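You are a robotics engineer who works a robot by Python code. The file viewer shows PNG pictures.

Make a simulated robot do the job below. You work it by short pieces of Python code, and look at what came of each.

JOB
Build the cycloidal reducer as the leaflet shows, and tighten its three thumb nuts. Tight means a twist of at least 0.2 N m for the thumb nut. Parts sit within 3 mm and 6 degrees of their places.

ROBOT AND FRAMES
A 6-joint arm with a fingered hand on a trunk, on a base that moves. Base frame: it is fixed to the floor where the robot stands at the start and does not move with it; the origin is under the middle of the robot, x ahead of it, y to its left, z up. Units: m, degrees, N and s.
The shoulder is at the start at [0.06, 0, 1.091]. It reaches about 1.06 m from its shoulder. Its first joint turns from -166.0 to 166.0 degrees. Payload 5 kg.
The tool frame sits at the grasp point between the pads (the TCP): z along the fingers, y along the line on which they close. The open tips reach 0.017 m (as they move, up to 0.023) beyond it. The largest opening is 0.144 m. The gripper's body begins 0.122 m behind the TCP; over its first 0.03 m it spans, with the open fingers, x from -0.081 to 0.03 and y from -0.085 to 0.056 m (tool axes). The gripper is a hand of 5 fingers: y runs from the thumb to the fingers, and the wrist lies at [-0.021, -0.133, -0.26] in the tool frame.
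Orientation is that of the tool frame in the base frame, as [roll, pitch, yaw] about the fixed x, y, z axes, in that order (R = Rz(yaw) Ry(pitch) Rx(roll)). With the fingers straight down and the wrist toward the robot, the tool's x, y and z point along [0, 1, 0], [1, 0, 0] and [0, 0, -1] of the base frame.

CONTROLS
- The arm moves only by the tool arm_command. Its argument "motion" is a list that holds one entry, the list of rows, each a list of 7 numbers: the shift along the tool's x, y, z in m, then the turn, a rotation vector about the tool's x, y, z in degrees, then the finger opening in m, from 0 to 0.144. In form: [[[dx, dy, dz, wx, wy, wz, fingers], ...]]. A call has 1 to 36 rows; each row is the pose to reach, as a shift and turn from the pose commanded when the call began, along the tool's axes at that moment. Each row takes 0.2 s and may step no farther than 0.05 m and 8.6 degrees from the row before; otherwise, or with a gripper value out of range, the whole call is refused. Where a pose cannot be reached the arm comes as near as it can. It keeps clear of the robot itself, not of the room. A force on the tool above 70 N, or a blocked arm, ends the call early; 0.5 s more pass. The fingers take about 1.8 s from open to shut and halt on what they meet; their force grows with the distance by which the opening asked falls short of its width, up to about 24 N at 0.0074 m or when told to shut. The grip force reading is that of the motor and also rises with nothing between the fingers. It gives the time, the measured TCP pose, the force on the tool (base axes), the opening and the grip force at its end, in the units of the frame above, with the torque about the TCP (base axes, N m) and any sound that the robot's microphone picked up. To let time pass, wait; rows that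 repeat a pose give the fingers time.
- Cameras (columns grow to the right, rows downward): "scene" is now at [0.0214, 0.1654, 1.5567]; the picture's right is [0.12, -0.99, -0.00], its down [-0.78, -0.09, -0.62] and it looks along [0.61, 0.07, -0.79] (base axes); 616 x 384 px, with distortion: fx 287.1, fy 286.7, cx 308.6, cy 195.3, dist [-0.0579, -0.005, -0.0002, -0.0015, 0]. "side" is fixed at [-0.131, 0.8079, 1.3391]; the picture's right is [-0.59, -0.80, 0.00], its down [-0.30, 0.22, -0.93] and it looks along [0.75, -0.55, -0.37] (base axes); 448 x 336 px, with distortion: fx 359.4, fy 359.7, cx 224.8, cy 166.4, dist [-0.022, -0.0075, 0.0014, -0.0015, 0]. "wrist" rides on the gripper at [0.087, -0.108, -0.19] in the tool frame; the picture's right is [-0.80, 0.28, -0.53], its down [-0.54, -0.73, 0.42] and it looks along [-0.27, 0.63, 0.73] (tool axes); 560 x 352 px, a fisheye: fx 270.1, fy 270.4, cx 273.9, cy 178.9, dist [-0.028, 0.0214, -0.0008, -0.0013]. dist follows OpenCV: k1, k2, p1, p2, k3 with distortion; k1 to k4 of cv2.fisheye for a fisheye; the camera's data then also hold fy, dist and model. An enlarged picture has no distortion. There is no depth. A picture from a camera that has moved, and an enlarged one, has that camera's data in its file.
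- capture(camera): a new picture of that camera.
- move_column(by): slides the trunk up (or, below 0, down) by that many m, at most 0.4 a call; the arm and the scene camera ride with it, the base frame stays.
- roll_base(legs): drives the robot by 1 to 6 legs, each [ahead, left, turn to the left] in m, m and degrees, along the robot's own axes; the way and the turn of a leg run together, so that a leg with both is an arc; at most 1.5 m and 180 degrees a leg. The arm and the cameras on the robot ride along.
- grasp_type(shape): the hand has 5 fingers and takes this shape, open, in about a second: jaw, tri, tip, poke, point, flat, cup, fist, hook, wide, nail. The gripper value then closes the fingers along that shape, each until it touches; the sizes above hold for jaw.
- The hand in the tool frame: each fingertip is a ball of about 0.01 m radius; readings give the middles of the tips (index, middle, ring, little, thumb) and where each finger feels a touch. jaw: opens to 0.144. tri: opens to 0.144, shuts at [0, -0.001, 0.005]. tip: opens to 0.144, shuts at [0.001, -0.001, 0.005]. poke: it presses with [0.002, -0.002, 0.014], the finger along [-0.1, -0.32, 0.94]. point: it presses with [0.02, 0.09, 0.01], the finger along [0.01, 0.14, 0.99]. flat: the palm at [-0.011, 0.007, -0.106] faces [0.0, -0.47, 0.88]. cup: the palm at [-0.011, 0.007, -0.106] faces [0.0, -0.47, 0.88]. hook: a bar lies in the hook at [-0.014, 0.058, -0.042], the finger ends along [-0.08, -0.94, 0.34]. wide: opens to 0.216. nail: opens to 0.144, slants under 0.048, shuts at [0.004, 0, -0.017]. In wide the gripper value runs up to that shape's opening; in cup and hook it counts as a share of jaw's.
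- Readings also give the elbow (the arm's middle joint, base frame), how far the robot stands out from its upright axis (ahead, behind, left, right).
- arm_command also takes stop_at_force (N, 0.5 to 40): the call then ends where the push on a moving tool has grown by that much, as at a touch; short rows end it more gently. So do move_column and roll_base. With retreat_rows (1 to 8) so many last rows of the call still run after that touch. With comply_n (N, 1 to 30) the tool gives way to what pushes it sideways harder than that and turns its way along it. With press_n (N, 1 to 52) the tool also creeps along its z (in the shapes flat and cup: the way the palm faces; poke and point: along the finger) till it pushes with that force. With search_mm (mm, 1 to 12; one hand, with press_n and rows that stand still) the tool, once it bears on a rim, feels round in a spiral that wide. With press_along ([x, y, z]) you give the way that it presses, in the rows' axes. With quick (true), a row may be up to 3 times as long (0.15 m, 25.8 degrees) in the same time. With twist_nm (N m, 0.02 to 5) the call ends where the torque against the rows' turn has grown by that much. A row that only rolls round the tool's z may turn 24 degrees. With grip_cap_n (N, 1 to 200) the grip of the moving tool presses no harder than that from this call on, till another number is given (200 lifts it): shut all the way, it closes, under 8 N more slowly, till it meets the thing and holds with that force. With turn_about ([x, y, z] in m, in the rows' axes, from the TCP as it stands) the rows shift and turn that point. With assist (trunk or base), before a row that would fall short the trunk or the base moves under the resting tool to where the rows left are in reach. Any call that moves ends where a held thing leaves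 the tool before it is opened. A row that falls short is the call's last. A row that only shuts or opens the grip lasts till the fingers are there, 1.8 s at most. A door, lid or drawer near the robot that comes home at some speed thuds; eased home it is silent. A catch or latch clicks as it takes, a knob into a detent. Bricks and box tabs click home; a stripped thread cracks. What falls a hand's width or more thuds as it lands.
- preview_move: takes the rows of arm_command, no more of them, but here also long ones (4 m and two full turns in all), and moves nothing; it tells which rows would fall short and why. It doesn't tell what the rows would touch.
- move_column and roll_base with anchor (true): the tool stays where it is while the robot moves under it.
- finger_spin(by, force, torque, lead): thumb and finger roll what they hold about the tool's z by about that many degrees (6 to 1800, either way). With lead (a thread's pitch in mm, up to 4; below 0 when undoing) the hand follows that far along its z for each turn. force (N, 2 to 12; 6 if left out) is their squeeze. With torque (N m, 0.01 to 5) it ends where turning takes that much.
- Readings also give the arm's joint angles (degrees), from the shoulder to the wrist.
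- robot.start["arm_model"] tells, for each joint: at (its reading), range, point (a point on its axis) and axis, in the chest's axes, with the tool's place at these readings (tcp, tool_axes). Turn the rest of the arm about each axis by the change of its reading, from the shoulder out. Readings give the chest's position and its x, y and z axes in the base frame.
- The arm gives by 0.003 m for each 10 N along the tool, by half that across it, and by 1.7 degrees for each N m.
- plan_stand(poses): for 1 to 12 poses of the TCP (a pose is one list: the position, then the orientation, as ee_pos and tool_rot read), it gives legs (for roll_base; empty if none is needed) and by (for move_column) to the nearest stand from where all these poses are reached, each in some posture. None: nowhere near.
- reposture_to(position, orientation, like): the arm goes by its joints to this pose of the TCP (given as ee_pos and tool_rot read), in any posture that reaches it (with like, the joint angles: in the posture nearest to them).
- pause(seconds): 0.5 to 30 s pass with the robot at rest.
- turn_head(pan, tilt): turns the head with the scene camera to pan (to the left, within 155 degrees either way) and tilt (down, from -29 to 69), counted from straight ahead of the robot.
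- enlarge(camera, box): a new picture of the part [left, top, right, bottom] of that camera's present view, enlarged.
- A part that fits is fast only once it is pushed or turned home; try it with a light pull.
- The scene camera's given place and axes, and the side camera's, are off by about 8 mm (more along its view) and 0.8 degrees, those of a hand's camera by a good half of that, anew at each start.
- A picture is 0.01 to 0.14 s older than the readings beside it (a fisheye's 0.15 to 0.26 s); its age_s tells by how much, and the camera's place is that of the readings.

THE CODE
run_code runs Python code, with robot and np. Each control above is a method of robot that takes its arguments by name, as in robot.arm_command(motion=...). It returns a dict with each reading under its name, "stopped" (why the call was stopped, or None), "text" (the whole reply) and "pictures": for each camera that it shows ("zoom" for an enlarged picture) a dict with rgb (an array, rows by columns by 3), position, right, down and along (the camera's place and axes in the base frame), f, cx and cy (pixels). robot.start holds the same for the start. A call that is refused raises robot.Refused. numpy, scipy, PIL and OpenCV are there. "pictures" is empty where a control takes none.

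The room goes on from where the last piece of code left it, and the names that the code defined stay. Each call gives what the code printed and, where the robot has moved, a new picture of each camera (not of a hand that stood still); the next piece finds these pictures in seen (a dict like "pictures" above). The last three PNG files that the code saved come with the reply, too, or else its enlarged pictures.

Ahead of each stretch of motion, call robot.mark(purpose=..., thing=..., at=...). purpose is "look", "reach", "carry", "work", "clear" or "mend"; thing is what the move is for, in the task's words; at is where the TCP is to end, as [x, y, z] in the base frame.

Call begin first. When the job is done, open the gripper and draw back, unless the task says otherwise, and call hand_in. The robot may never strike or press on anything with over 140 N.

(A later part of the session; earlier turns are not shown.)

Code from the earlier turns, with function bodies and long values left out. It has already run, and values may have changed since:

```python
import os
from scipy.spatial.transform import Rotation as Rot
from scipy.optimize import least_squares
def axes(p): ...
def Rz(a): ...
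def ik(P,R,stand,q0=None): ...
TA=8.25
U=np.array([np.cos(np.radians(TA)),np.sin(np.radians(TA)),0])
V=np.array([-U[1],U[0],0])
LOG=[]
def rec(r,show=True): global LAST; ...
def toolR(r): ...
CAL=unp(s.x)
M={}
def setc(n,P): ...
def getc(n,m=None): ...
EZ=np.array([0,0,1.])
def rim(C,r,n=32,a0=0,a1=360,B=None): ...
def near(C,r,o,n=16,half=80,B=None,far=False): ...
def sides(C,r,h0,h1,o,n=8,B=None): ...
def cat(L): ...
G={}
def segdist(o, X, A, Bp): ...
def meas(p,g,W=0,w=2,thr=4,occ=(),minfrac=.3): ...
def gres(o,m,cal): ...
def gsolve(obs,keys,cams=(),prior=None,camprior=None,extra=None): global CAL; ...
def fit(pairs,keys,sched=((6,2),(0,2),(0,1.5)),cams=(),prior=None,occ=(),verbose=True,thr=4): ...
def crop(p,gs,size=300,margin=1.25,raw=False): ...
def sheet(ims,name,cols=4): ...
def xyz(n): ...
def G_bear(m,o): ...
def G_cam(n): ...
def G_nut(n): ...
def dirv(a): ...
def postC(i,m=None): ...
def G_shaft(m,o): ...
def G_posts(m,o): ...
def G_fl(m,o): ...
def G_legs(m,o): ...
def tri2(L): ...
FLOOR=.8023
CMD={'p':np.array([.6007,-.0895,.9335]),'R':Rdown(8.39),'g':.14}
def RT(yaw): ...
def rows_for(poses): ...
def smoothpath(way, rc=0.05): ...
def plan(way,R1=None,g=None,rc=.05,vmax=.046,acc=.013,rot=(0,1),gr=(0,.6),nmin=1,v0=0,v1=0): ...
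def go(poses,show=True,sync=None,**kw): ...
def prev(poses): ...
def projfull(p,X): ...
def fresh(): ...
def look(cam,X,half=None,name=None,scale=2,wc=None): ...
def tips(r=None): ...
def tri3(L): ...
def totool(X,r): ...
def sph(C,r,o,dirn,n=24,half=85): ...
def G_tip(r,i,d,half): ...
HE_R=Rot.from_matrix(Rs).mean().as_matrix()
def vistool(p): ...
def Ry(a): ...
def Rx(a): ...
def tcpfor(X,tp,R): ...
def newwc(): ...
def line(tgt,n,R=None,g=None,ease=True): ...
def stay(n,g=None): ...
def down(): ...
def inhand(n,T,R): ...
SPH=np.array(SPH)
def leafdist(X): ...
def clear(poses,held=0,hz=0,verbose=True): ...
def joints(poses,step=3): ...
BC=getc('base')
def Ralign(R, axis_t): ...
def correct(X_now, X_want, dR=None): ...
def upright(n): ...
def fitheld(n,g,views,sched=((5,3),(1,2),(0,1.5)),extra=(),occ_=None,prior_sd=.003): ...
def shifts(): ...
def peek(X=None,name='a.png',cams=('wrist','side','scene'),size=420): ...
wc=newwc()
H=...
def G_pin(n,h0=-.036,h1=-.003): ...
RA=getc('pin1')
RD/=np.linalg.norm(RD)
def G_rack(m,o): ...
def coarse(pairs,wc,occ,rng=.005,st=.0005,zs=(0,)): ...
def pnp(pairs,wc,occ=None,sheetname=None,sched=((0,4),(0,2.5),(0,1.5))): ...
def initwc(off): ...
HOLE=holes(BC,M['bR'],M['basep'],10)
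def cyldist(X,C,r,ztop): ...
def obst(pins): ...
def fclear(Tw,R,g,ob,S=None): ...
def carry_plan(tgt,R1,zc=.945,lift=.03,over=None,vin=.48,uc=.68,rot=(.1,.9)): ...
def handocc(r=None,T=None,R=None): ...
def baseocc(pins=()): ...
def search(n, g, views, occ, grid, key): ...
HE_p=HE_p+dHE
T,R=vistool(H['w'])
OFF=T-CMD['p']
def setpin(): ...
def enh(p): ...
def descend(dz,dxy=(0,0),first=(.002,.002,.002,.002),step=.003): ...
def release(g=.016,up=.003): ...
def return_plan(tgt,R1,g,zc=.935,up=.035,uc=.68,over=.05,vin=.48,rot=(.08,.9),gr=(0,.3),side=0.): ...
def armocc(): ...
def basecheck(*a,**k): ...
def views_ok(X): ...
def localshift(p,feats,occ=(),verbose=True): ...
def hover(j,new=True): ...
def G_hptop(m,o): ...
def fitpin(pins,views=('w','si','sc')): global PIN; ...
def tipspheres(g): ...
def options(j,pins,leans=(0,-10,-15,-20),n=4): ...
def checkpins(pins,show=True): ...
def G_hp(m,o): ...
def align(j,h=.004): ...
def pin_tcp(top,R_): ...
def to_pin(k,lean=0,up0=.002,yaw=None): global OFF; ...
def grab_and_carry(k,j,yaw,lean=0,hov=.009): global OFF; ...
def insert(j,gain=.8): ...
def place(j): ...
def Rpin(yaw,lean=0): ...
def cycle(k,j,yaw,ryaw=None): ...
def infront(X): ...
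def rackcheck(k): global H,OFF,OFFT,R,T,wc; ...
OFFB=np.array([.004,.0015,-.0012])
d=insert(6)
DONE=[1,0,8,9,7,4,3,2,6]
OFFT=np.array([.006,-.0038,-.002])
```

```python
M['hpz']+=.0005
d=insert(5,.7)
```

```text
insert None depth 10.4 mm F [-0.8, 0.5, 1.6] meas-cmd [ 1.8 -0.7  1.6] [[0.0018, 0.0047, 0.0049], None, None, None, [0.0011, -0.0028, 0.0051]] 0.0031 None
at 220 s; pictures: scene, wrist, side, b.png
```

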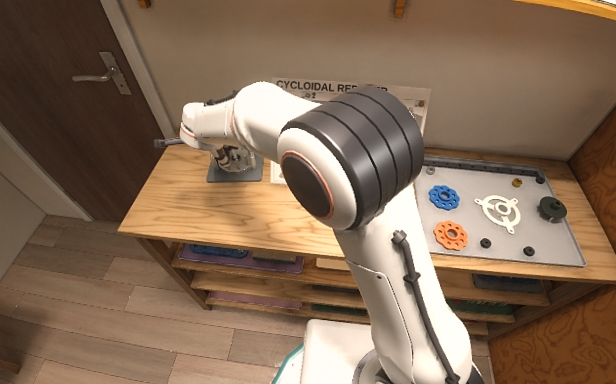

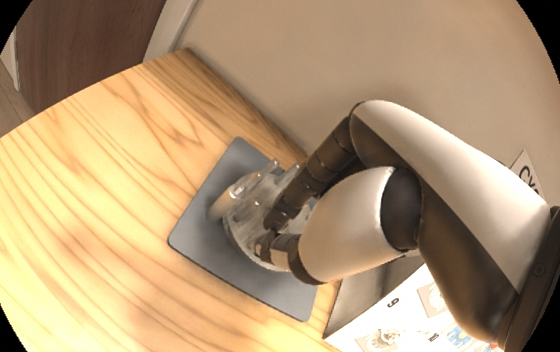

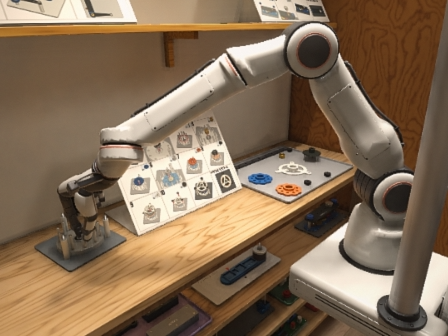

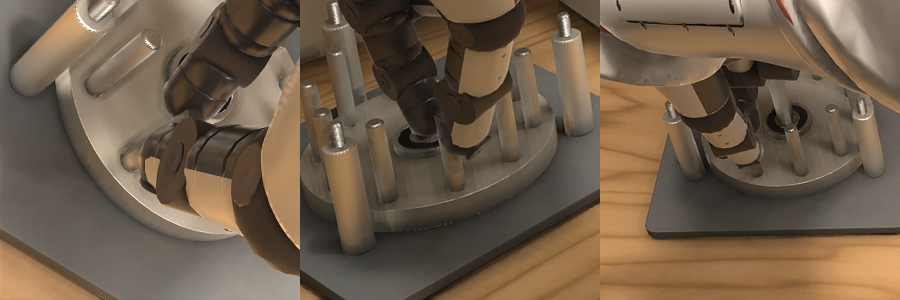

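```python
DONE=list(range(10));STAND=(.1785,.0795,8.39,1.0)
def Rc(yaw,lean=0,pitch=-3): return RT(yaw)@Ry(lean)@Rx(pitch)
def tipspheres(g):
    h=g/2+.010;k=np.clip(1-h/.08,0,1)/.82;S=[]
    def chain(A,B_,ra,rb,n=4):
        for t in np.linspace(0,1,n): S.append(np.r_[np.array(A)*(1-t)+np.array(B_)*t,ra*(1-t)+rb*t])
    chain([.0015,h,.006],[.004,h+.015*k,-.014],.0102,.0125);chain([.004,h+.015*k,-.014],[.007,h*.5+.038,-.036],.012,.013)
    chain([0,-h,.0045],[0,-h-.012*k,-.023],.011,.015);chain([0,-h-.012*k,-.023],[.003,-h*.5-.03,-.055],.014,.015)
    chain([-.013,.006,-.039],[-.014,.043,-.046],.013,.014);chain([-.036,.002,-.05],[-.036,.038,-.056],.013,.014);chain([-.055,0,-.063],[-.06,.03,-.07],.013,.014)
    return np.array(S)
MID=np.array([.001,0,.005])
def evalpose(Xb,R_,g=None,ob=None):
    Tw=Xb-R_@MID;X=Tw+SPH[:,:3]@R_.T;r=SPH[:,3]
    lf=min((leafdist(X+[0,0,dz])-r).min() for dz in(0,.04,.08));wl=(.983-X@U-r).min();rw=(X@V+.595-r).min()
    az=np.degrees(np.arctan2(Xb[1]-.08,Xb[0]-.24))-TA;yw=np.degrees(np.arctan2(R_[1,1],R_[0,1]))-TA
    q,e=ik(Tw,R_,STAND,[-az,35,0,85,np.clip(yw-az,-50,50),45,-1.3*np.clip(yw-az,-60,60)])
    return 'leaf %.0f wall %.0f right %.0f J4 %.0f J5 %.0f J6 %.0f J7 %.0f e %.0f'%(lf*1e3,wl*1e3,rw*1e3,q[3],q[4],q[5],q[6],e)+('' if g is None else ' fing %.1f'%(fclear(Tw,R_,g,ob)*1e3))
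def lowest(C,R_,g,ob):
    for z in np.arange(.826,.875,.001):
        if min(fclear(np.r_[C[:2],z+dz]-R_@MID,R_,g,ob) for dz in(0,.005,.01))>.0005: return round(z,3)
for yp in(44.4,55,62,72,80.4):
  for lean in(0,-8,6):
    Cc=BC+dirv(286.65)*.002
    print(yp,lean,'| pick',evalpose(getc('brass')-[0,0,.003],Rc(yp-141,lean)),'| place',evalpose(np.r_[Cc[:2],.848],Rc(yp,lean)),'low',lowest(Cc,Rc(yp,lean),.031,obst(DONE)))
```

```text
44.4 0 | pick leaf 137 wall 11 right 172 J4 75 J5 -65 J6 67 J7 78 e 0 | place leaf 32 wall 66 right 931 J4 86 J5 9 J6 25 J7 -28 e 0 low 0.849
44.4 -8 | pick leaf 133 wall -16 right 171 J4 65 J5 -67 J6 79 J7 66 e 0 | place leaf 54 wall 76 right 956 J4 87 J5 -13 J6 23 J7 -8 e 0 low 0.847
44.4 6 | pick leaf 141 wall 32 right 173 J4 82 J5 -65 J6 59 J7 88 e 0 | place leaf 16 wall 58 right 911 J4 85 J5 22 J6 29 J7 -39 e 0 low 0.851
55 0 | pick leaf 148 wall 34 right 171 J4 82 J5 -63 J6 56 J7 75 e 0 | place leaf 30 wall 63 right 916 J4 83 J5 23 J6 32 J7 -54 e 0 low 0.853
55 -8 | pick leaf 135 wall 7 right 172 J4 73 J5 -65 J6 68 J7 64 e 0 | place leaf 49 wall 75 right 937 J4 86 J5 11 J6 24 J7 -41 e 0 low 0.852
55 6 | pick leaf 159 wall 55 right 170 J4 88 J5 -63 J6 47 J7 84 e 0 | place leaf 14 wall 54 right 901 J4 80 J5 29 J6 38 J7 -59 e 0 low 0.853
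62 0 | pick leaf 159 wall 50 right 164 J4 85 J5 -62 J6 49 J7 72 e 0 | place leaf 25 wall 62 right 909 J4 80 J5 27 J6 38 J7 -66 e 0 low 0.853
62 -8 | pick leaf 141 wall 24 right 167 J4 78 J5 -64 J6 60 J7 63 e 0 | place leaf 45 wall 76 right 926 J4 85 J5 21 J6 28 J7 -60 e 0 low 0.853
62 6 | pick leaf 174 wall 71 right 162 J4 90 J5 -61 J6 40 J7 80 e 0 | place leaf 10 wall 52 right 897 J4 77 J5 30 J6 44 J7 -69 e 0 low 0.853
72 0 | pick leaf 167 wall 75 right 155 J4 89 J5 -59 J6 39 J7 66 e 0 | place leaf 16 wall 63 right 903 J4 75 J5 29 J6 47 J7 -81 e 0 low 0.85
72 -8 | pick leaf 153 wall 50 right 161 J4 83 J5 -62 J6 49 J7 59 e 0 | place leaf 35 wall 78 right 914 J4 82 J5 29 J6 37 J7 -79 e 0 low 0.852
72 6 | pick leaf 176 wall 95 right 151 J4 93 J5 -56 J6 30 J7 71 e 0 | place leaf -4 wall 53 right 894 J4 70 J5 29 J6 55 J7 -81 e 0 low 0.848
80.4 0 | pick leaf 164 wall 95 right 149 J4 91 J5 -53 J6 31 J7 58 e 0 | place leaf 4 wall 65 right 901 J4 70 J5 28 J6 56 J7 -90 e 0 low 0.848
80.4 -8 | pick leaf 150 wall 74 right 156 J4 87 J5 -60 J6 41 J7 55 e 0 | place leaf 29 wall 81 right 907 J4 78 J5 31 J6 45 J7 -92 e 0 low 0.847
80.4 6 | pick leaf 177 wall 105 right 143 J4 94 J5 -47 J6 23 J7 58 e 0 | place leaf -16 wall 55 right 896 J4 63 J5 26 J6 64 J7 -89 e 0 low 0.851
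at 220 s; pictures: none, as the robot has not moved
```

```python
def reach(thing,Xb,Rg,g,rel_g=None,up0=.001,over=.06,side=0.,dry=False,up=.035):
    global OFF
    p_rel=CMD['p']+[0,0,up0*(rel_g is not None)];old=(CMD['p'],CMD['g']);CMD['p']=p_rel
    if rel_g: CMD['g']=rel_g
    OFF=OFFT.copy();tgt=Xb-Rg@AIM-OFF
    pl=return_plan(tgt,Rg,g,gr=(.2,.5),over=over,side=side,up=up);c=clear(pl[2:]);Q=joints(pl);CMD['p'],CMD['g']=old
    if dry: return pl
    assert c>.012 and Q[:,4].min()>12 and Q[:,6].max()<1
    if rel_g:
        robot.mark(purpose='clear',thing=LASTTHING,at=[float(x) for x in p_rel])
        go([(p_rel,CMD['R'],rel_g)]*2,show=False)
    robot.mark(purpose='reach',thing=thing,at=[float(x) for x in tgt])
    r=go(pl+[pl[-1]],show=False);print(r['stopped'],r['contact_force'],r.get('touch'),r.get('sound'),r['fingertips'][0],r['fingertips'][4])
AIM=np.array([.0025,-.0003,.005])
def traycheck(n,others,Xb,s=1.2):
    global OFF,H,wc,T,R,OFFT
    setc('off',[.0035,-.0025,-.001]);fresh();wc=initwc(getc('off'))
    H={'w':look('wrist',getc(n),s,wc=wc)};prs=[(H['w'],n)]
    for k in others:
        if k=='rack':
            for d in(-.1,0,.1):
                X=RA+RD*np.clip((getc(n)-RA)@RD+d,0,.378)-[0,0,.045]
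                if infront(X): prs.append((look('wrist',X,1.5,wc=wc),'rack'))
        elif infront(getc(k)): H[k]=look('wrist',getc(k),1.5 if k in('cover','fl','blue','orange') else 1,wc=wc);prs.append((H[k],k))
    T,R=pnp(prs,wc);setc('off',T-LAST['ee_pos']);OFF=T-CMD['p']
    e=CMD['R'].T@(Xb-CMD['R']@AIM-OFF-CMD['p']);print('  to go (tool, mm)',np.round(e*1e3,1));return e
OFFT=np.array([.005,-.0035,-.002]);LASTTHING='pin'
Xb=getc('brass')-[0,0,.003]
reach('brass cam',Xb+[0,0,.002],Rc(-60.6,-8),.038,rel_g=.015)
e=traycheck('brass',['rack','bear_none'][:1]+['cover','nut3','steel'],Xb)
fit([(H['w'],'brass')],['brassp','brasse'],sched=((0,2),(0,1.5)),occ=handocc())
checkpins(DONE,False);a=look('side',BC+[0,0,.03],1);b=look('scene',BC+[0,0,.03],1)
sheet([crop(H['w'],'brass',400,1.6)]+[crop(p,['q%d'%j for j in DONE]+['posts'],400,1.0) for p in(a,b)],'a.png')
```

```text
clear leaflet 0.064 (row 0, sphere 0) wall 0.075 right 0.155
J6 min 37, J4 87..136, max step [6. 6. 8. 2. 2. 4.] err 0.0 end [ 28.  35.  88. -60.  40.  56.]
None [-0.1, -0.8, 2.0] [None, None, None, None, [0.0051, -0.0356, 0.0178]] None [0.0007, 0.0289, 0.0059] [0.0001, -0.0301, 0.0056]
  pnp [('brass', 57, 0.45), ('rack', 69, 0.04), ('rack', 97, 0.12), ('rack', 66, 0.14)] coarse [-1.   1.5 -1. ]
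  visTCP [ 0.8844 -0.2476  0.8179] -cmd [ 4.4 -7.6 -6.7] -meas [ 2.1 -4.7 -6.7] rot-cmd [ 0.42 -2.65 -0.1 ]
  to go (tool, mm) [ 2.6 -2.8 -3.2]
brassp=146.8181(0.7391) brasse=-0.0017(0.0000)
  res [('w42', 'brass', 59, 0.43)]
at 227 s; pictures: scene, wrist, side, a.png
```

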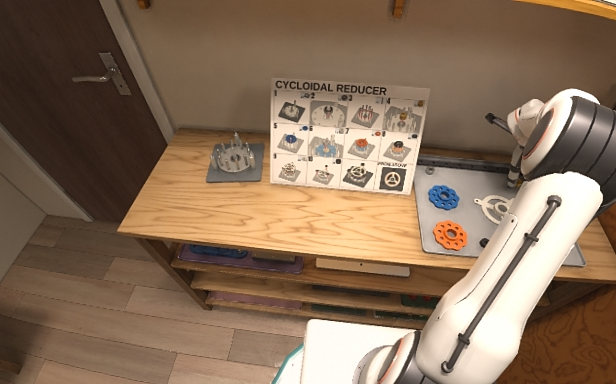

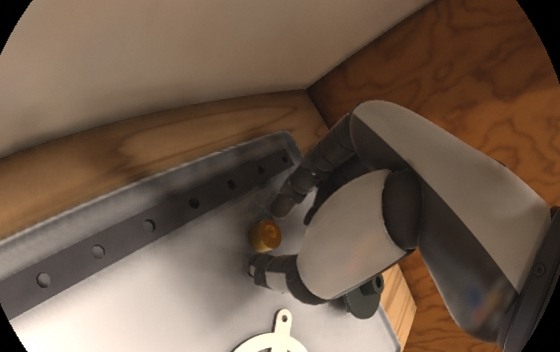

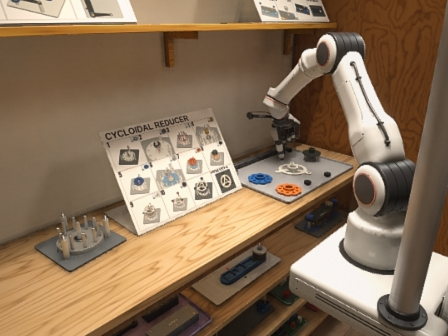

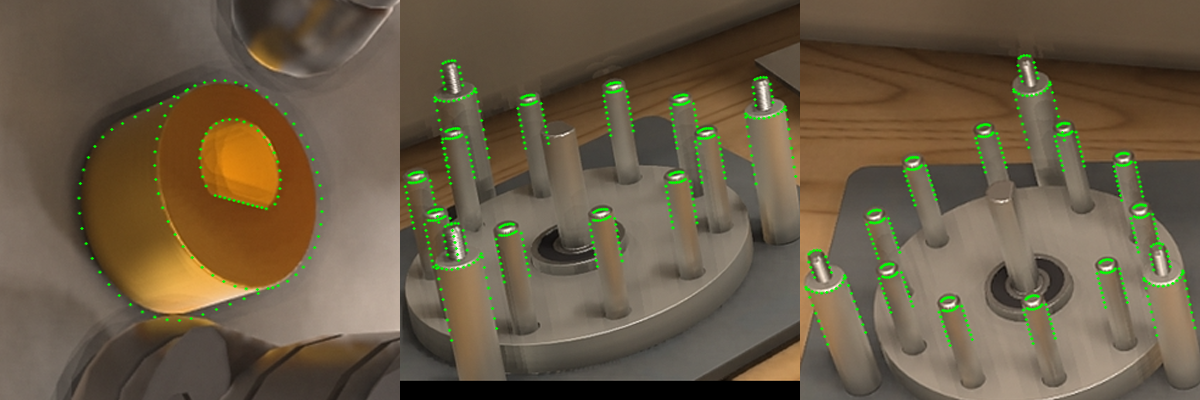

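```python
def pnp(pairs,wc,occ=None,sheetname=None,sched=((0,4),(0,2.5),(0,1.5)),quiet=False):
    occ=handocc() if occ is None else occ;p0=pairs[0][0];Te=np.array(LAST['ee_pos'])+getc('off');Re=toolR(LAST);A=axes(p0)
    def setpose(T_,R_):
        CAL[wc]=np.r_[A.T@(T_+R_@HE_p-p0['position']),Rot.from_matrix(A.T@R_@HE_R).as_rotvec(),0]
    setpose(Te,Re);d=coarse(pairs,wc,occ,zs=(-.001,0,.001));x=np.r_[d*1e3,0,0,0]
    def f(x):
        setpose(Te+x[:3]*1e-3,Rot.from_rotvec(np.radians(x[3:])).as_matrix()@Re)
        r=np.concatenate([gres(o,M,CAL) for o in obs])/.5
        return np.r_[np.sign(r)*np.sqrt(np.log1p(r*r)),x[:3]/.6,x[3:]/.06]
    for W,w in sched:
        obs=[o for o in (meas(p,g,W,w,3,occ,.02) for p,g in pairs) if o is not None and len(o['e'])]
        x=least_squares(f,x,diff_step=None,x_scale=[1,1,1,.1,.1,.1]).x;f(x)
    T,R=vistool(p0)
    print('  pnp',[(o['f'],len(o['e']),round(float(np.median(np.abs(gres(o,M,CAL)))),2)) for o in obs])
    print('  visTCP',T,'-cmd',np.round((T-CMD['p'])*1e3,1),'-meas',np.round((T-LAST['ee_pos'])*1e3,1),'rot-meas',np.round(x[3:],2))
    if sheetname: sheet([crop(o['p'],o['f']) for o in obs],sheetname)
    return T,R
M['brassp']=146.;M['cbr']=.0063
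e=traycheck('brass',['rack','cover'],Xb)
fit([(H['w'],'brass')],['brassp','brasse'],sched=((0,2),(0,1.5)),occ=handocc())
sheet([crop(H['w'],'brass',400,1.6)],'a.png')
```

```text
pnp [('brass', 78, 0.57), ('rack', 68, 0.3), ('rack', 87, 0.13), ('rack', 64, 0.31)]
  visTCP [ 0.8847 -0.2455  0.8205] -cmd [ 4.6 -5.6 -4.1] -meas [ 2.4 -2.6 -4.1] rot-meas [-0.04 -0.06 -0.17]
  to go (tool, mm) [ 1.5 -1.4 -0.3]
brassp=147.2761(0.5702) brasse=-0.0019(0.0000)
  res [('w43', 'brass', 79, 0.29)]
at 227 s; pictures: a.png
```

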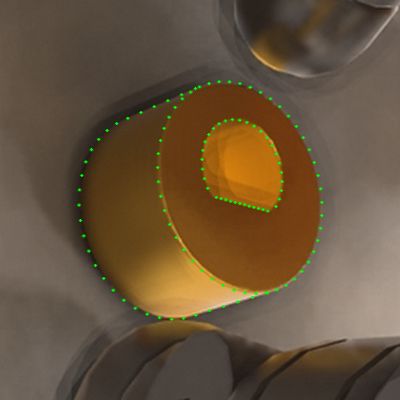

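```python
def pinch(thing,d_tool,dz=0,cap=10,g0=None):
    tgt=CMD['p']+CMD['R']@np.array(d_tool)+[0,0,dz]
    robot.mark(purpose='reach',thing=thing,at=[float(x) for x in tgt])
    r=go([(tgt,CMD['R'],CMD['g'] if g0 is None else g0),(tgt,CMD['R'],0.)],grip_cap_n=cap,show=False)
    print('grip',r['ee_pos'],r['opening'],r['grasp_force'],r['contact_force'],r.get('touch'),r['fingertips'][0],r['fingertips'][4]);return r
r=pinch('brass cam',[.0007,-.0005,0],.001,10,.034)
peek(getc('brass'),cams=('wrist','side'),size=400)
```

```text
grip [0.8819, -0.2419, 0.8251] 0.027 10.6 [1.4, 0.8, 0.5] [[0.0014, 0.0142, 0.0061], None, None, None, [0.0, -0.0119, 0.0044]] [0.0011, 0.0213, 0.0053] [0.0011, -0.0211, 0.0035]
at 228 s; pictures: scene, wrist, side, a.png
```

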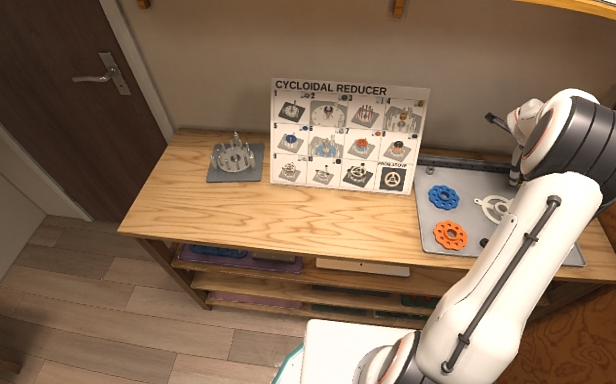

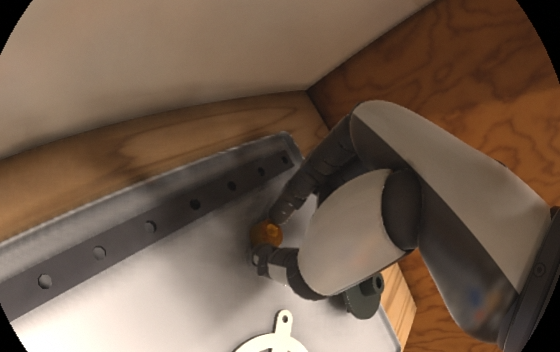

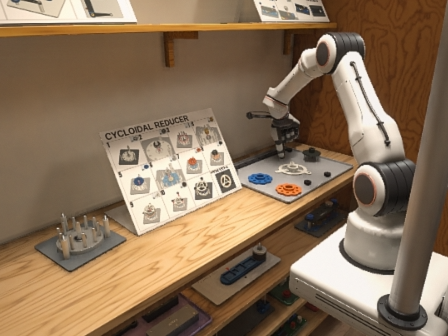

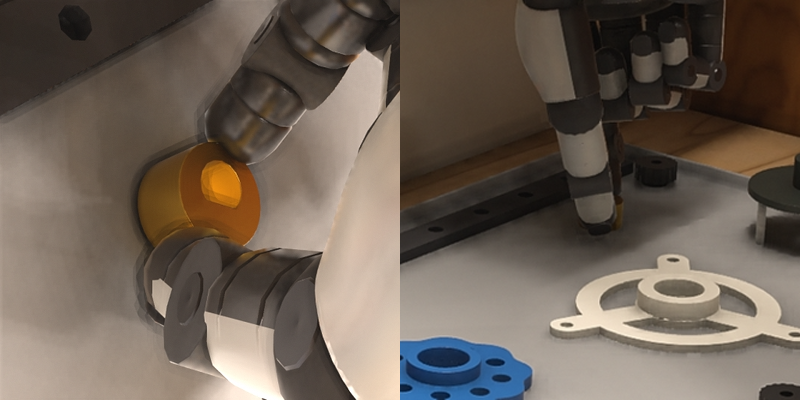

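```python
FL=286.65;CB=BC+dirv(FL)*.002;CS=BC-dirv(FL)*.002
def carry(thing,Xw,tp,Rp,held=.015,hz=.01,zc=.925,lift=.025,**kw):
    global OFF
    OFF=OFFB.copy();tgt=Xw-Rp@np.array(tp)-OFF
    pl=carry_plan(tgt,Rp,zc=zc,lift=lift,**kw);c=clear(pl[1:],held,hz);Q=joints(pl);assert c>.012 and Q[:,4].min()>12 and Q[:,6].max()<1
    robot.mark(purpose='carry',thing=thing,at=[float(x) for x in tgt])
    r=go(pl+[pl[-1]],show=False);print(r['stopped'],r['contact_force'],r['opening'],r['grasp_force'],r.get('touch'),r.get('sound'));assert not r['stopped']
    setc('off',[.003,.0012,-.0005])
# the standing pins now help to fix the wrist camera
def G_ring(m,o):
    L=[]
    for j in range(10):
        C=HOLE[j]+EZ*.040;L+=[sides(C,.004,-.03,-.003,o,5),near(C-EZ*.0012,.004,o,7,75,far=True)]
    return cat(L)
G['ring']=G_ring;G['rim']=lambda m,o:rim(BC,m['bRo'],120)
def basecheck2(extra_occ=(),X=None,s=1.1,feats=('rim','posts','ring')):
    global OFF,H,wc,T,R
    fresh();wc=initwc(getc('off'));T=np.array(LAST['ee_pos'])+getc('off');X=T-[0,0,.01] if X is None else X
    H={'w':look('wrist',X,s,wc=wc),'base':look('wrist',BC+[0,0,.02],2.0,wc=wc),'si':look('side',BC+[0,0,.045],1),'sc':look('scene',BC+[0,0,.045],1)}
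    T,R=pnp([(H['base'],f) for f in feats],wc,occ=handocc()+list(extra_occ))
    setc('off',T-LAST['ee_pos']);OFF=T-CMD['p']
    o=handocc(T=T,R=R)+list(extra_occ)
    for v in('si','sc'): H[v]['occ']=armocc();localshift(H[v],['rim','posts'],o+baseocc(DONE)[7:])
def search_t(n,g,views,occ,rng=.003,zs=(-.002,-.001,0,.001,.002)):
    C=getc(n);a=np.linspace(-rng,rng,13)
    search(n,g,views,occ,[{n+'x':C[0]+x,n+'y':C[1]+y,n+'z':C[2]+z} for x in a for y in a for z in zs],None)
def fitpart(n,g,tp=None,extra=(),views=None,occ_=(),rng=.003,size=400,margin=1.5,gs=None):
    if tp is not None: setc(n,T+R@np.array(tp))
    views=views or views_ok(getc(n));occ=[(a,b,r*.9) for a,b,r in handocc(T=T,R=R)]+list(occ_)
    search_t(n,g,views,occ,rng);pr={k:(M[k],.001) for k in xyz(n)};pr.update({n+'tx':(M.get(n+'tx',0),.03),n+'ty':(M.get(n+'ty',0),.03)})
    for w in(4,3,2,1.5):
        obs=[o for o in(meas(H[v],g,0,w,2.5,occ,.1) for v in views) if o is not None and len(o['e'])]
        sd=gsolve(obs,xyz(n)+[n+'tx',n+'ty']+list(extra),prior=pr)
    hp_=R.T@(getc(n)-T)
    print('  fit',[(o['p']['cam'],len(o['e']),round(float(np.median(np.abs(gres(o,M,CAL)))),2)) for o in obs],'pos-BC mm',np.round((getc(n)-BC)*1e3,1),'tilt',np.round(np.degrees([M[n+'tx'],M[n+'ty']]),1),[(k,round(M[k],4),round(float(sd[k]),4)) for k in extra],'in tool',hp_)
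    sheet([crop(H[v],gs or g,size,margin) for v in('w','si','sc')],'a.png',3);return hp_
M.update(brasse=-.002,steele=.002)
OFFB=np.array([.0035,.0012,-.0015])
dR=FL-146.6;Rp=Rz(dR)@CMD['R']
carry('brass cam',CB+EZ*(.0504+.016+.009),[.0007,.001,.004],Rp)
basecheck2([(T:=np.array(LAST['ee_pos'])+[0,0,-.008],T-[0,0,.006],.016)])
M.update(brassp=FL,brasstx=0,brassty=0)
hp=fitpart('brass','brass',[.0007,.001,.004],['brassp'],gs=['brass','shaft'])
```

```text
clear leaflet 0.044 (row 29, sphere 16) wall 0.077 right 0.164
J6 min 23, J4 77..140, max step [ 4.  6.  9.  9.  4. 12.] err 0.0 end [-31.  35.  77.  26.  48. -87.]
stopped in row 4: the held thing left the tool; the commanded pose is now the measured one [0.5, -0.1, 0.6] 0.0096 0.0 None None
Traceback (most recent call last):
  File "code84", line 41, in <module>
    carry('brass cam',CB+EZ*(.0504+.016+.009),[.0007,.001,.004],Rp)
    ~~~~~^^^^^^^^^^^^^^^^^^^^^^^^^^^^^^^^^^^^^^^^^^^^^^^^^^^^^^^^^^
  File "code84", line 8, in carry
    r=go(pl+[pl[-1]],show=False);print(r['stopped'],r['contact_force'],r['opening'],r['grasp_force'],r.get('touch'),r.get('sound'));assert not r['stopped']
                                                                                                                                           ^^^^^^^^^^^^^^^^
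AssertionError
at 230 s; pictures: scene, wrist, side
```

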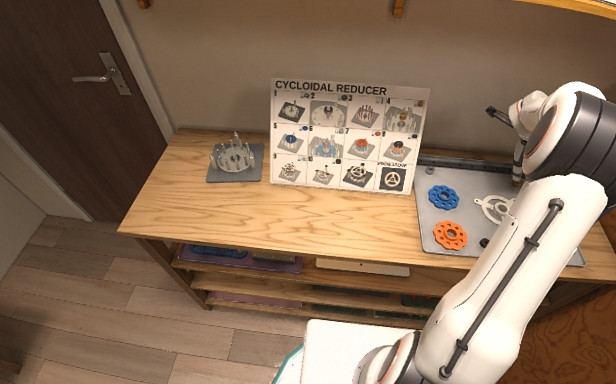

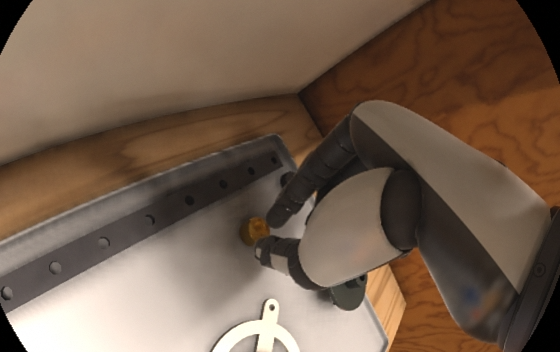

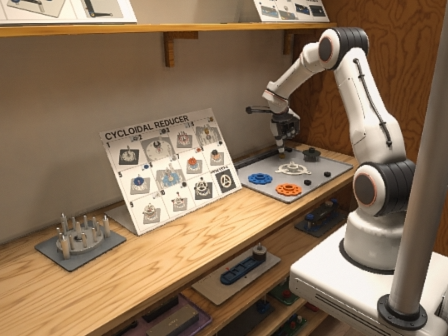

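```python
print(LAST['text'])
CMD['R']=toolR(LAST);CMD['p']=np.array(LAST['ee_pos'])
setc('off',[.003,-.003,-.002]);fresh();wc=initwc(getc('off'))
H={'w':look('wrist',getc('brass'),1.2,wc=wc),'si':look('side',getc('brass'),1),'sc':look('scene',getc('brass'),1)}
sheet([crop(H[v],'brass',400,2.5) for v in('w','si','sc')],'a.png',3)
```

```text
t: 229.5
ee_pos: [0.877, -0.2328, 0.8454]
tool_rot: [177.3, 8.0, 37.8]
contact_force: [0.5, -0.1, 0.6]
moment: [-0.03, 0.01, 0.02]
opening: 0.0096
grasp_force: 0.0
shape: tip
fingertips: [[0.0009, 0.0171, 0.0058], [-0.0132, -0.0047, -0.0672], [-0.0362, -0.01, -0.0789], [-0.0523, -0.0117, -0.0884], [0.0, -0.014, 0.004]]
joint angles: [27.7, 32.2, 0.0, 88.8, -58.1, 42.5, 52.3]
elbow: [0.4437, 0.0137, 1.2815]
joints allow a turn about the tool's z of: [80.0, -20.0]
trunk travel left (down, up): [-0.41, 0.18]
robot x, y, heading: [0.179, 0.0817, 8.2]
stands out: [0.713, 0.319, 0.319, 0.472]
chest position: [0.1788, 0.0792, 1.0003]
chest axes: [[0.9893, 0.1459, -0.0015], [-0.1459, 0.9893, 0.0008], [0.0016, -0.0006, 1.0]]
head pan, tilt: [6.8, 51.7]
stopped in row 4: the held thing left the tool; the commanded pose is now the measured one
at 230 s; pictures: a.png
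```

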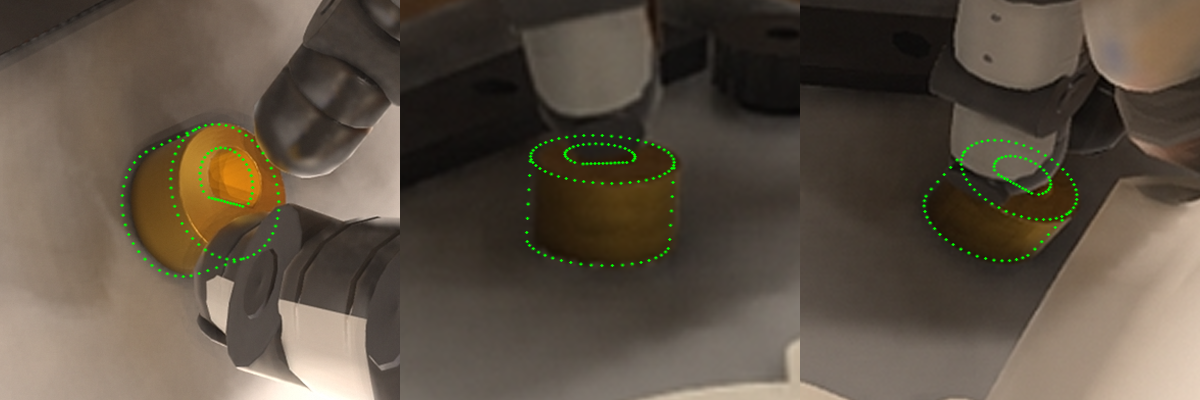

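```python
G['camout']=lambda m,o:cat([near(getc('brass',m),m['cmr'],o,24,85,far=True),near(getc('brass',m)-EZ*m['cmh'],m['cmr'],o,20),sides(getc('brass',m),m['cmr'],-.014,-.001,o,10)])
fit([(H['si'],'camout'),(H['sc'],'camout')],['brassx','brassy'],sched=((3,2),(0,2),(0,1.5)),occ=handocc(),thr=2)
Xb=np.r_[getc('brass')[:2],FLOOR+.0115]
e=traycheck('brass',['rack','cover'],Xb)
Rg=Rc(-60.6,-8,0);tgt=Xb+[0,0,.003]-Rg@np.array([.0018,0,.0045])-OFF
robot.mark(purpose='mend',thing='brass cam',at=[float(x) for x in tgt])
p0=CMD['p'].copy();CMD['g']=.02
pl=line(np.r_[tgt[:2],p0[2]-.003],3,Rg,.037);CMD0=dict(CMD);CMD.update(p=pl[-1][0],R=Rg,g=.037);pl+=line(tgt,4);CMD.update(CMD0)
r=go(pl+[pl[-1]])
e=traycheck('brass',['rack','cover'],Xb)
sheet([crop(H['w'],'brass',400,2)],'a.png')
```

```text
brassx=0.8854(0.0001) brassy=-0.2428(0.0001)
  res [('side', 'camout', 52, 0.22), ('scene', 'camout', 42, 0.22)]
  pnp [('brass', 67, 0.56), ('rack', 78, 0.27), ('rack', 102, 0.32), ('rack', 71, 0.27)]
  visTCP [ 0.8796 -0.237   0.8402] -cmd [ 2.6 -4.2 -5.2] -meas [ 2.6 -4.2 -5.2] rot-meas [-0.02 -0.12 -0.22]
  to go (tool, mm) [ 2.2  7.1 21.4]
{'stopped': None, 'ee_pos': [0.8816, -0.2375, 0.8276], 'tool_rot': [179.7, 7.7, 37.6], 'contact_force': [-0.6, -1.2, -0.4], 'moment': [0.01, -0.01, -0.03], 'opening': 0.0361, 'grasp_force': 0.0, 'joint angles': [28.6, 35.4, 0.0, 85.6, -54.4, 43.2, 48.6]}
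   n 8 meas-cmd mm [-0.3  1.8  0.9] rot [-0.05 -0.42 -0.01] tips [0.0003, 0.0284, 0.0065] [0.0008, -0.0299, 0.0032] {"joints allow a turn about the tool's z of": [70.0, -20.0]}
  pnp [('brass', 77, 0.84), ('rack', 73, 0.3), ('rack', 89, 0.28), ('rack', 59, 0.14)]
  visTCP [ 0.884  -0.2427  0.824 ] -cmd [ 2.2 -3.4 -2.7] -meas [ 2.4 -5.2 -3.6] rot-meas [-0.07 -0.11 -0.11]
  to go (tool, mm) [-0.1  1.2  4.9]
at 232 s; pictures: scene, wrist, side, a.png
```

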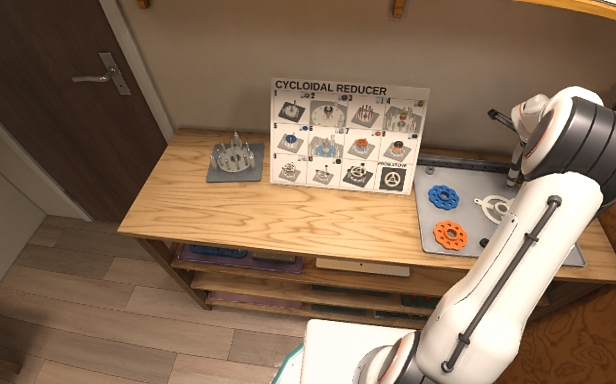

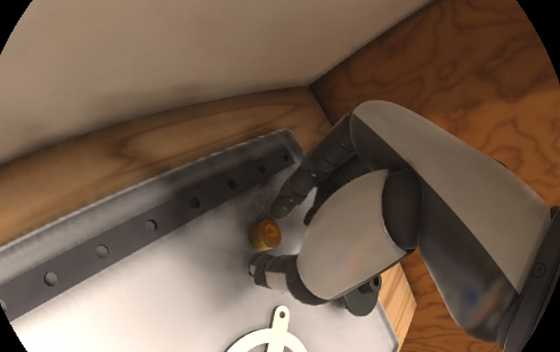

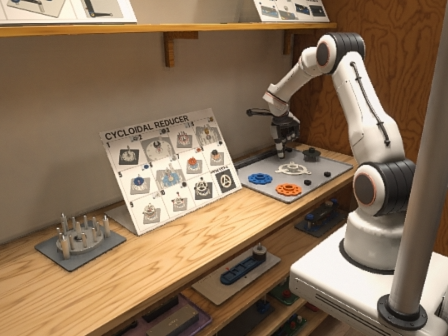

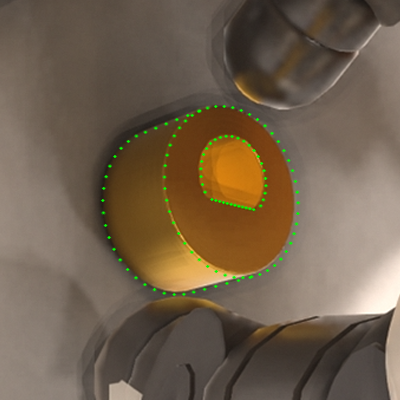

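```python
def stand_and_pinch(thing,d_tool=(0,0,0),pre=.003,cap=8,purpose='reach',g0=None):
    tgt=CMD['p']+CMD['R']@np.array(d_tool)-[0,0,pre]
    robot.mark(purpose=purpose,thing=thing,at=[float(x) for x in tgt-[0,0,.002]])
    go(line(tgt,2,g=g0),show=False)
    r=go(stay(2),press_n=2,press_along=down(),show=False);print('stand',r['ee_pos'],r['contact_force'],r.get('touch'))
    r=go(stay(2,0.),press_n=2,press_along=down(),grip_cap_n=cap,show=False)
    print('grip',r['ee_pos'],r['opening'],r['grasp_force'],r['contact_force'],r.get('touch'),r['fingertips'][0],r['fingertips'][4]);return r
r=stand_and_pinch('brass cam',[.0003,.0005,0],.003,8,'mend')
tgt=CMD['p']+[0,0,.022]
robot.mark(purpose='carry',thing='brass cam',at=[float(x) for x in tgt])
r=go(line(tgt,4))
peek(np.array(r['ee_pos'])-[0,0,.012],size=400)
```

```text
stand [0.8804, -0.2378, 0.8223] [0.6, -1.0, 0.7] None
grip [0.8805, -0.2379, 0.8219] 0.0217 7.7 [-0.6, 1.0, 3.1] [[-0.0002, 0.0133, 0.0069], None, None, None, [0.0004, -0.0141, 0.0058]] [0.0001, 0.0197, 0.0053] [0.0006, -0.022, 0.0038]
{'stopped': None, 'ee_pos': [0.8804, -0.2361, 0.8431], 'tool_rot': [179.7, 7.7, 37.6], 'contact_force': [0.9, -0.8, -0.3], 'moment': [-0.01, -0.02, -0.01], 'opening': 0.0212, 'grasp_force': 8.1, 'joint angles': [28.5, 34.3, 0.0, 85.0, -53.4, 44.7, 46.5]}
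   n 4 meas-cmd mm [-0.1  1.8 -0.8] rot [-0.05 -0.42 -0.01] tips [0.0001, 0.0197, 0.0053] [0.0006, -0.022, 0.0038] {'touch': [[0.0003, 0.0127, 0.0058], None, None, None, [0.0002, -0.0142, 0.004]], "joints allow a turn about the tool's z of": [70.0, -20.0]}
at 237 s; pictures: scene, wrist, side, a.png
```

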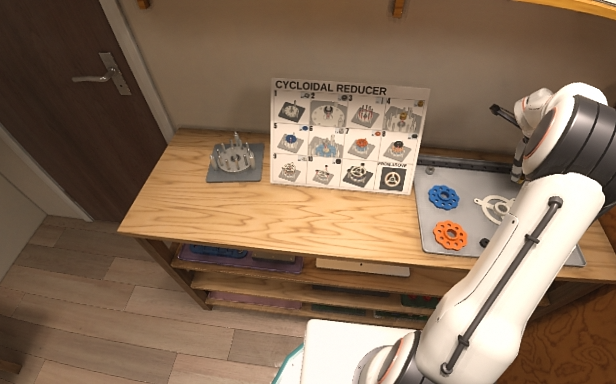

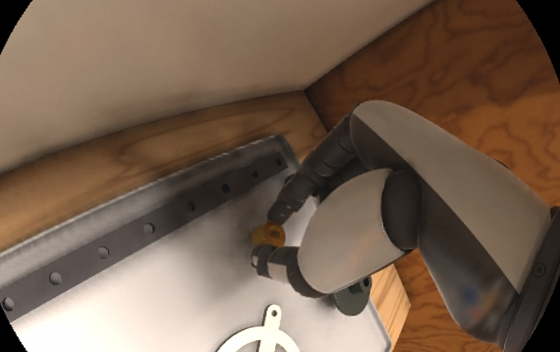

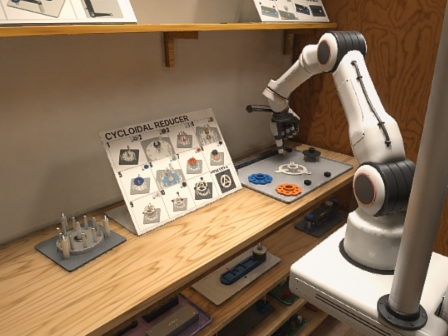

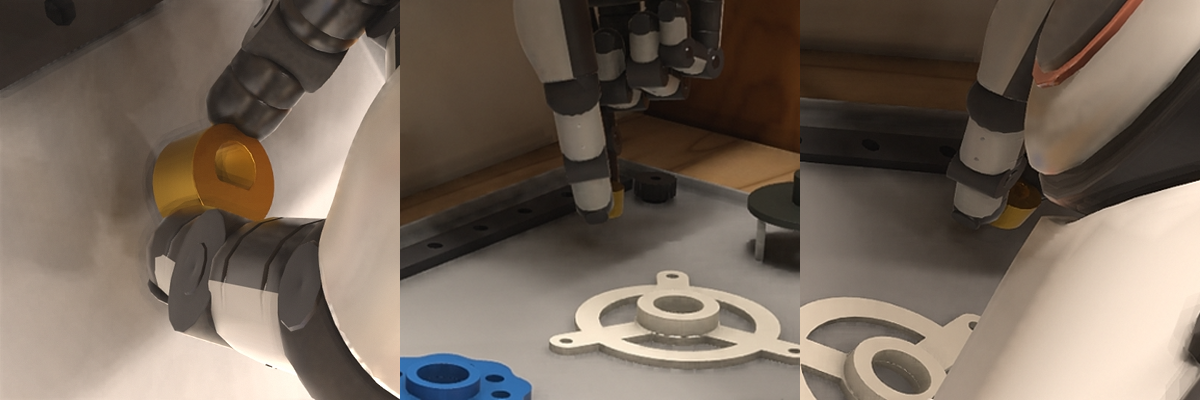

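```python
Rp=Rz(FL-147.)@CMD['R']
carry('brass cam',CB+EZ*(.0504+.016+.009),[-.0003,-.0007,.002],Rp,lift=.012)
T=np.array(LAST['ee_pos']);basecheck2([(T+[0.003,0,-.008],T+[.003,0,-.012],.016)])
M.update(brassp=FL,brasstx=0,brassty=0)
hp=fitpart('brass','brass',[-.0003,-.0007,.002],['brassp'],gs=['brass','shaft'])
```

```text
clear leaflet 0.051 (row 29, sphere 16) wall 0.075 right 0.168
J6 min 27, J4 74..138, max step [ 4.  6.  9.  7.  4. 10.] err 0.0 end [-32.  36.  74.  19.  49. -81.]
None [0.1, 0.2, -0.7] 0.0211 7.8 [[0.0001, 0.013, 0.0055], None, None, None, [0.0001, -0.0128, 0.0034]] None
  pnp [('rim', 84, 0.15), ('posts', 79, 0.3), ('ring', 110, 0.54)]
  visTCP [0.7483 0.6396 0.8912] -cmd [ 5.9  2.4 -5.8] -meas [ 3.1  1.9 -2.9] rot-meas [ 0.01 -0.04 -0.2 ]
  fit [('w47', 55, 0.5), ('side', 95, 0.17), ('scene', 70, 0.67)] pos-BC mm [ 3.5 -0.5 71. ] tilt [0.7 2.3] [('brassp', 285.1659, 0.7798)] in tool [-0.0008 -0.0005  0.0022]
at 244 s; pictures: scene, wrist, side, a.png
```

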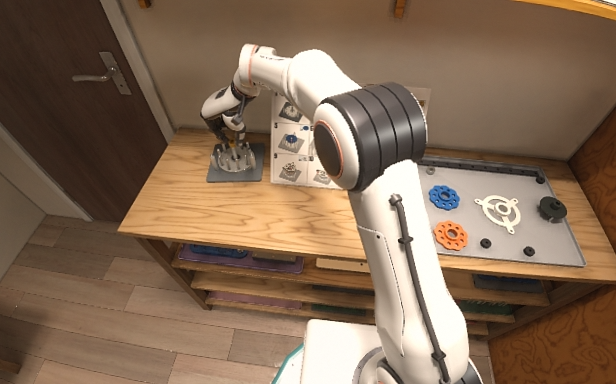

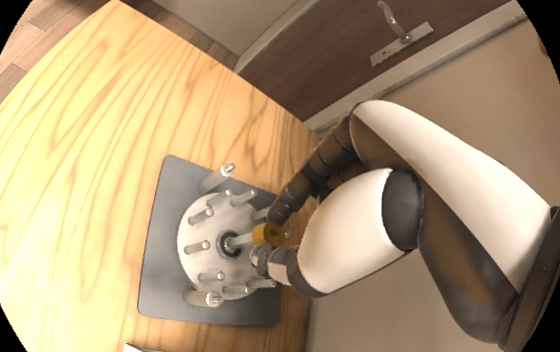

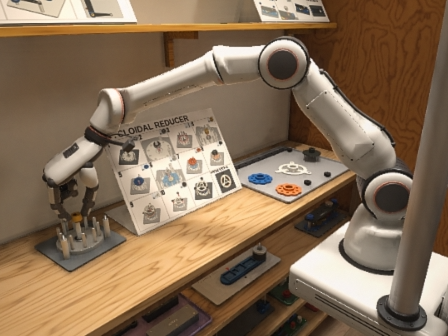

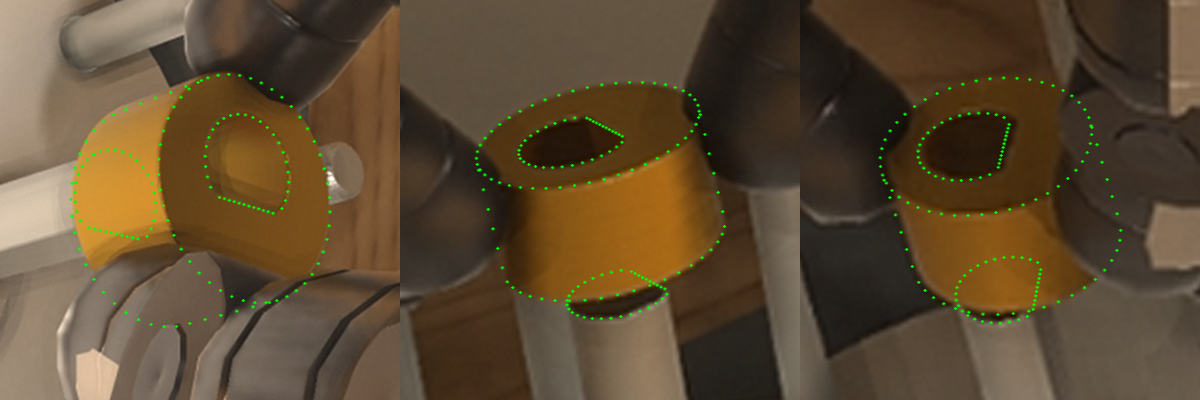

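```python
def adjust(thing,n,Xw,dyaw=0,gain=.85,tilt=True,nrows=3):
    X=getc(n);Xw=np.array(Xw,float);Xw[:2]=X[:2]+gain*(Xw[:2]-X[:2])
    p1,R1=correct(X,Xw,Rz(dyaw)@(upright(n) if tilt else np.eye(3)))
    robot.mark(purpose='carry',thing=thing,at=[float(x) for x in p1])
    r=go(line(p1,nrows,R1)+[(p1,R1,CMD['g'])],show=False);print(r['stopped'],r['contact_force'],r.get('touch'),r['opening'])
    if tilt: M[n+'tx']=M[n+'ty']=0
adjust('brass cam','brass',CB+EZ*(.0504+.016+.003),1.3)
T=np.array(LAST['ee_pos']);CAMOCC=[(T+[0.003,0,-.008],T+[.003,0,-.012],.016)];basecheck2(CAMOCC);M['brassp']=FL
hp=fitpart('brass','brass',hp,['brassp'],gs=['brass','shaft'],rng=.0015)
fitpart('brass','brass',None,[],views=['si','sc'],gs=['brass','shaft'],rng=.0005);print((CB-BC)*1e3)
```

```text
None [-0.6, -1.0, -1.4] [[-0.0015, 0.0132, 0.0059], None, None, None, [-0.0013, -0.013, 0.0053]] 0.022
  pnp [('rim', 82, 0.17), ('posts', 79, 0.2), ('ring', 102, 0.49)]
  visTCP [0.7463 0.6375 0.8908] -cmd [ 6.4  1.5 -4.7] -meas [ 3.2  1.  -0.4] rot-meas [-0.03 -0.03 -0.1 ]
  fit [('w48', 27, 0.66), ('side', 94, 0.19), ('scene', 82, 0.19)] pos-BC mm [ 3.2 -1.8 69.5] tilt [0.2 0.9] [('brassp', 288.3767, 0.857)] in tool [-0.0023  0.0003  0.0035]
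  fit [('side', 94, 0.21), ('scene', 82, 0.16)] pos-BC mm [ 3.3 -1.8 69.4] tilt [0.1 0.8] [] in tool [-0.0024  0.0003  0.0036]
[ 0.573  -1.9161  0.    ]
at 245 s; pictures: scene, wrist, side, a.png
```

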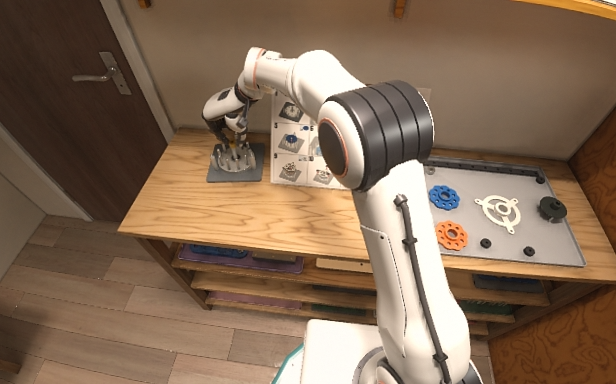

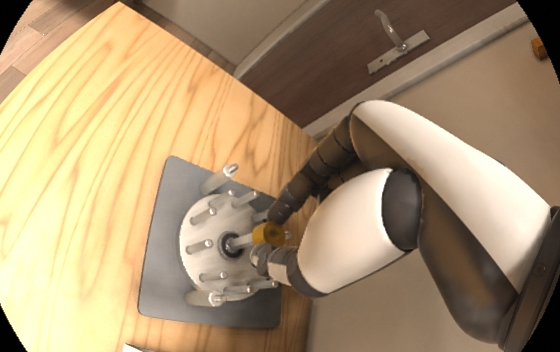

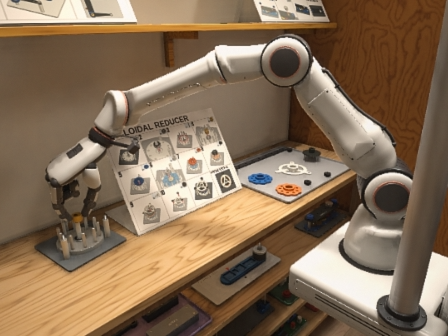

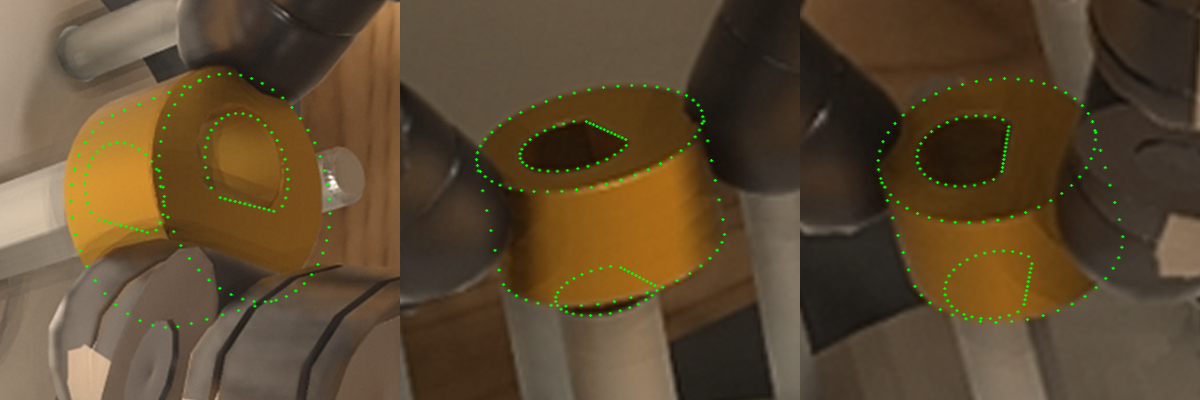

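```python
for l in LOG[-4:]: print(l['t'],l['fingertips'][0],l['fingertips'][4],l['touch'][0],l['touch'][4],l['opening'])
r=rec(robot.pause(seconds=.5),False);print(r['fingertips'][0],r['fingertips'][4],r['touch'])
basecheck2(CAMOCC)
fitpart('brass','brass',None,['brassp'],views=['w'],gs=['brass','shaft'],rng=.002)
hp=fitpart('brass','brass',None,[],views=['si','sc'],gs=['brass','shaft'],rng=.002)
```

```text
235.4 [0.0001, 0.0197, 0.0053] [0.0006, -0.022, 0.0038] [-0.0002, 0.0133, 0.0069] [0.0004, -0.0141, 0.0058] 0.0217
236.6 [0.0001, 0.0197, 0.0053] [0.0006, -0.022, 0.0038] [0.0003, 0.0127, 0.0058] [0.0002, -0.0142, 0.004] 0.0212
243.8 [0.0001, 0.0197, 0.0053] [0.0006, -0.022, 0.0038] [0.0001, 0.013, 0.0055] [0.0001, -0.0128, 0.0034] 0.0211
244.8 [0.0001, 0.0197, 0.0053] [-0.0003, -0.0226, 0.0047] [-0.0015, 0.0132, 0.0059] [-0.0013, -0.013, 0.0053] 0.022
[0.0001, 0.0197, 0.0053] [-0.0003, -0.0226, 0.0047] [[-0.0007, 0.0131, 0.0054], None, None, None, [-0.0008, -0.0132, 0.0043]]
  pnp [('rim', 85, 0.14), ('posts', 80, 0.28), ('ring', 98, 0.5)]
  visTCP [0.747  0.6369 0.8902] -cmd [ 7.1  1.  -5.3] -meas [ 3.8  0.5 -1. ] rot-meas [-0.03 -0.04 -0.09]
  fit [('w49', 67, 0.22)] pos-BC mm [ 3.9 -1.6 68.6] tilt [0.5 0. ] [('brassp', 286.0295, 0.8161)] in tool [-0.0022  0.0011  0.0038]
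  fit [('side', 93, 0.19), ('scene', 82, 0.16)] pos-BC mm [ 3.3 -1.9 69.4] tilt [0.2 1. ] [] in tool [-0.0017  0.0007  0.0029]
at 245 s; pictures: scene, wrist, side, a.png
```

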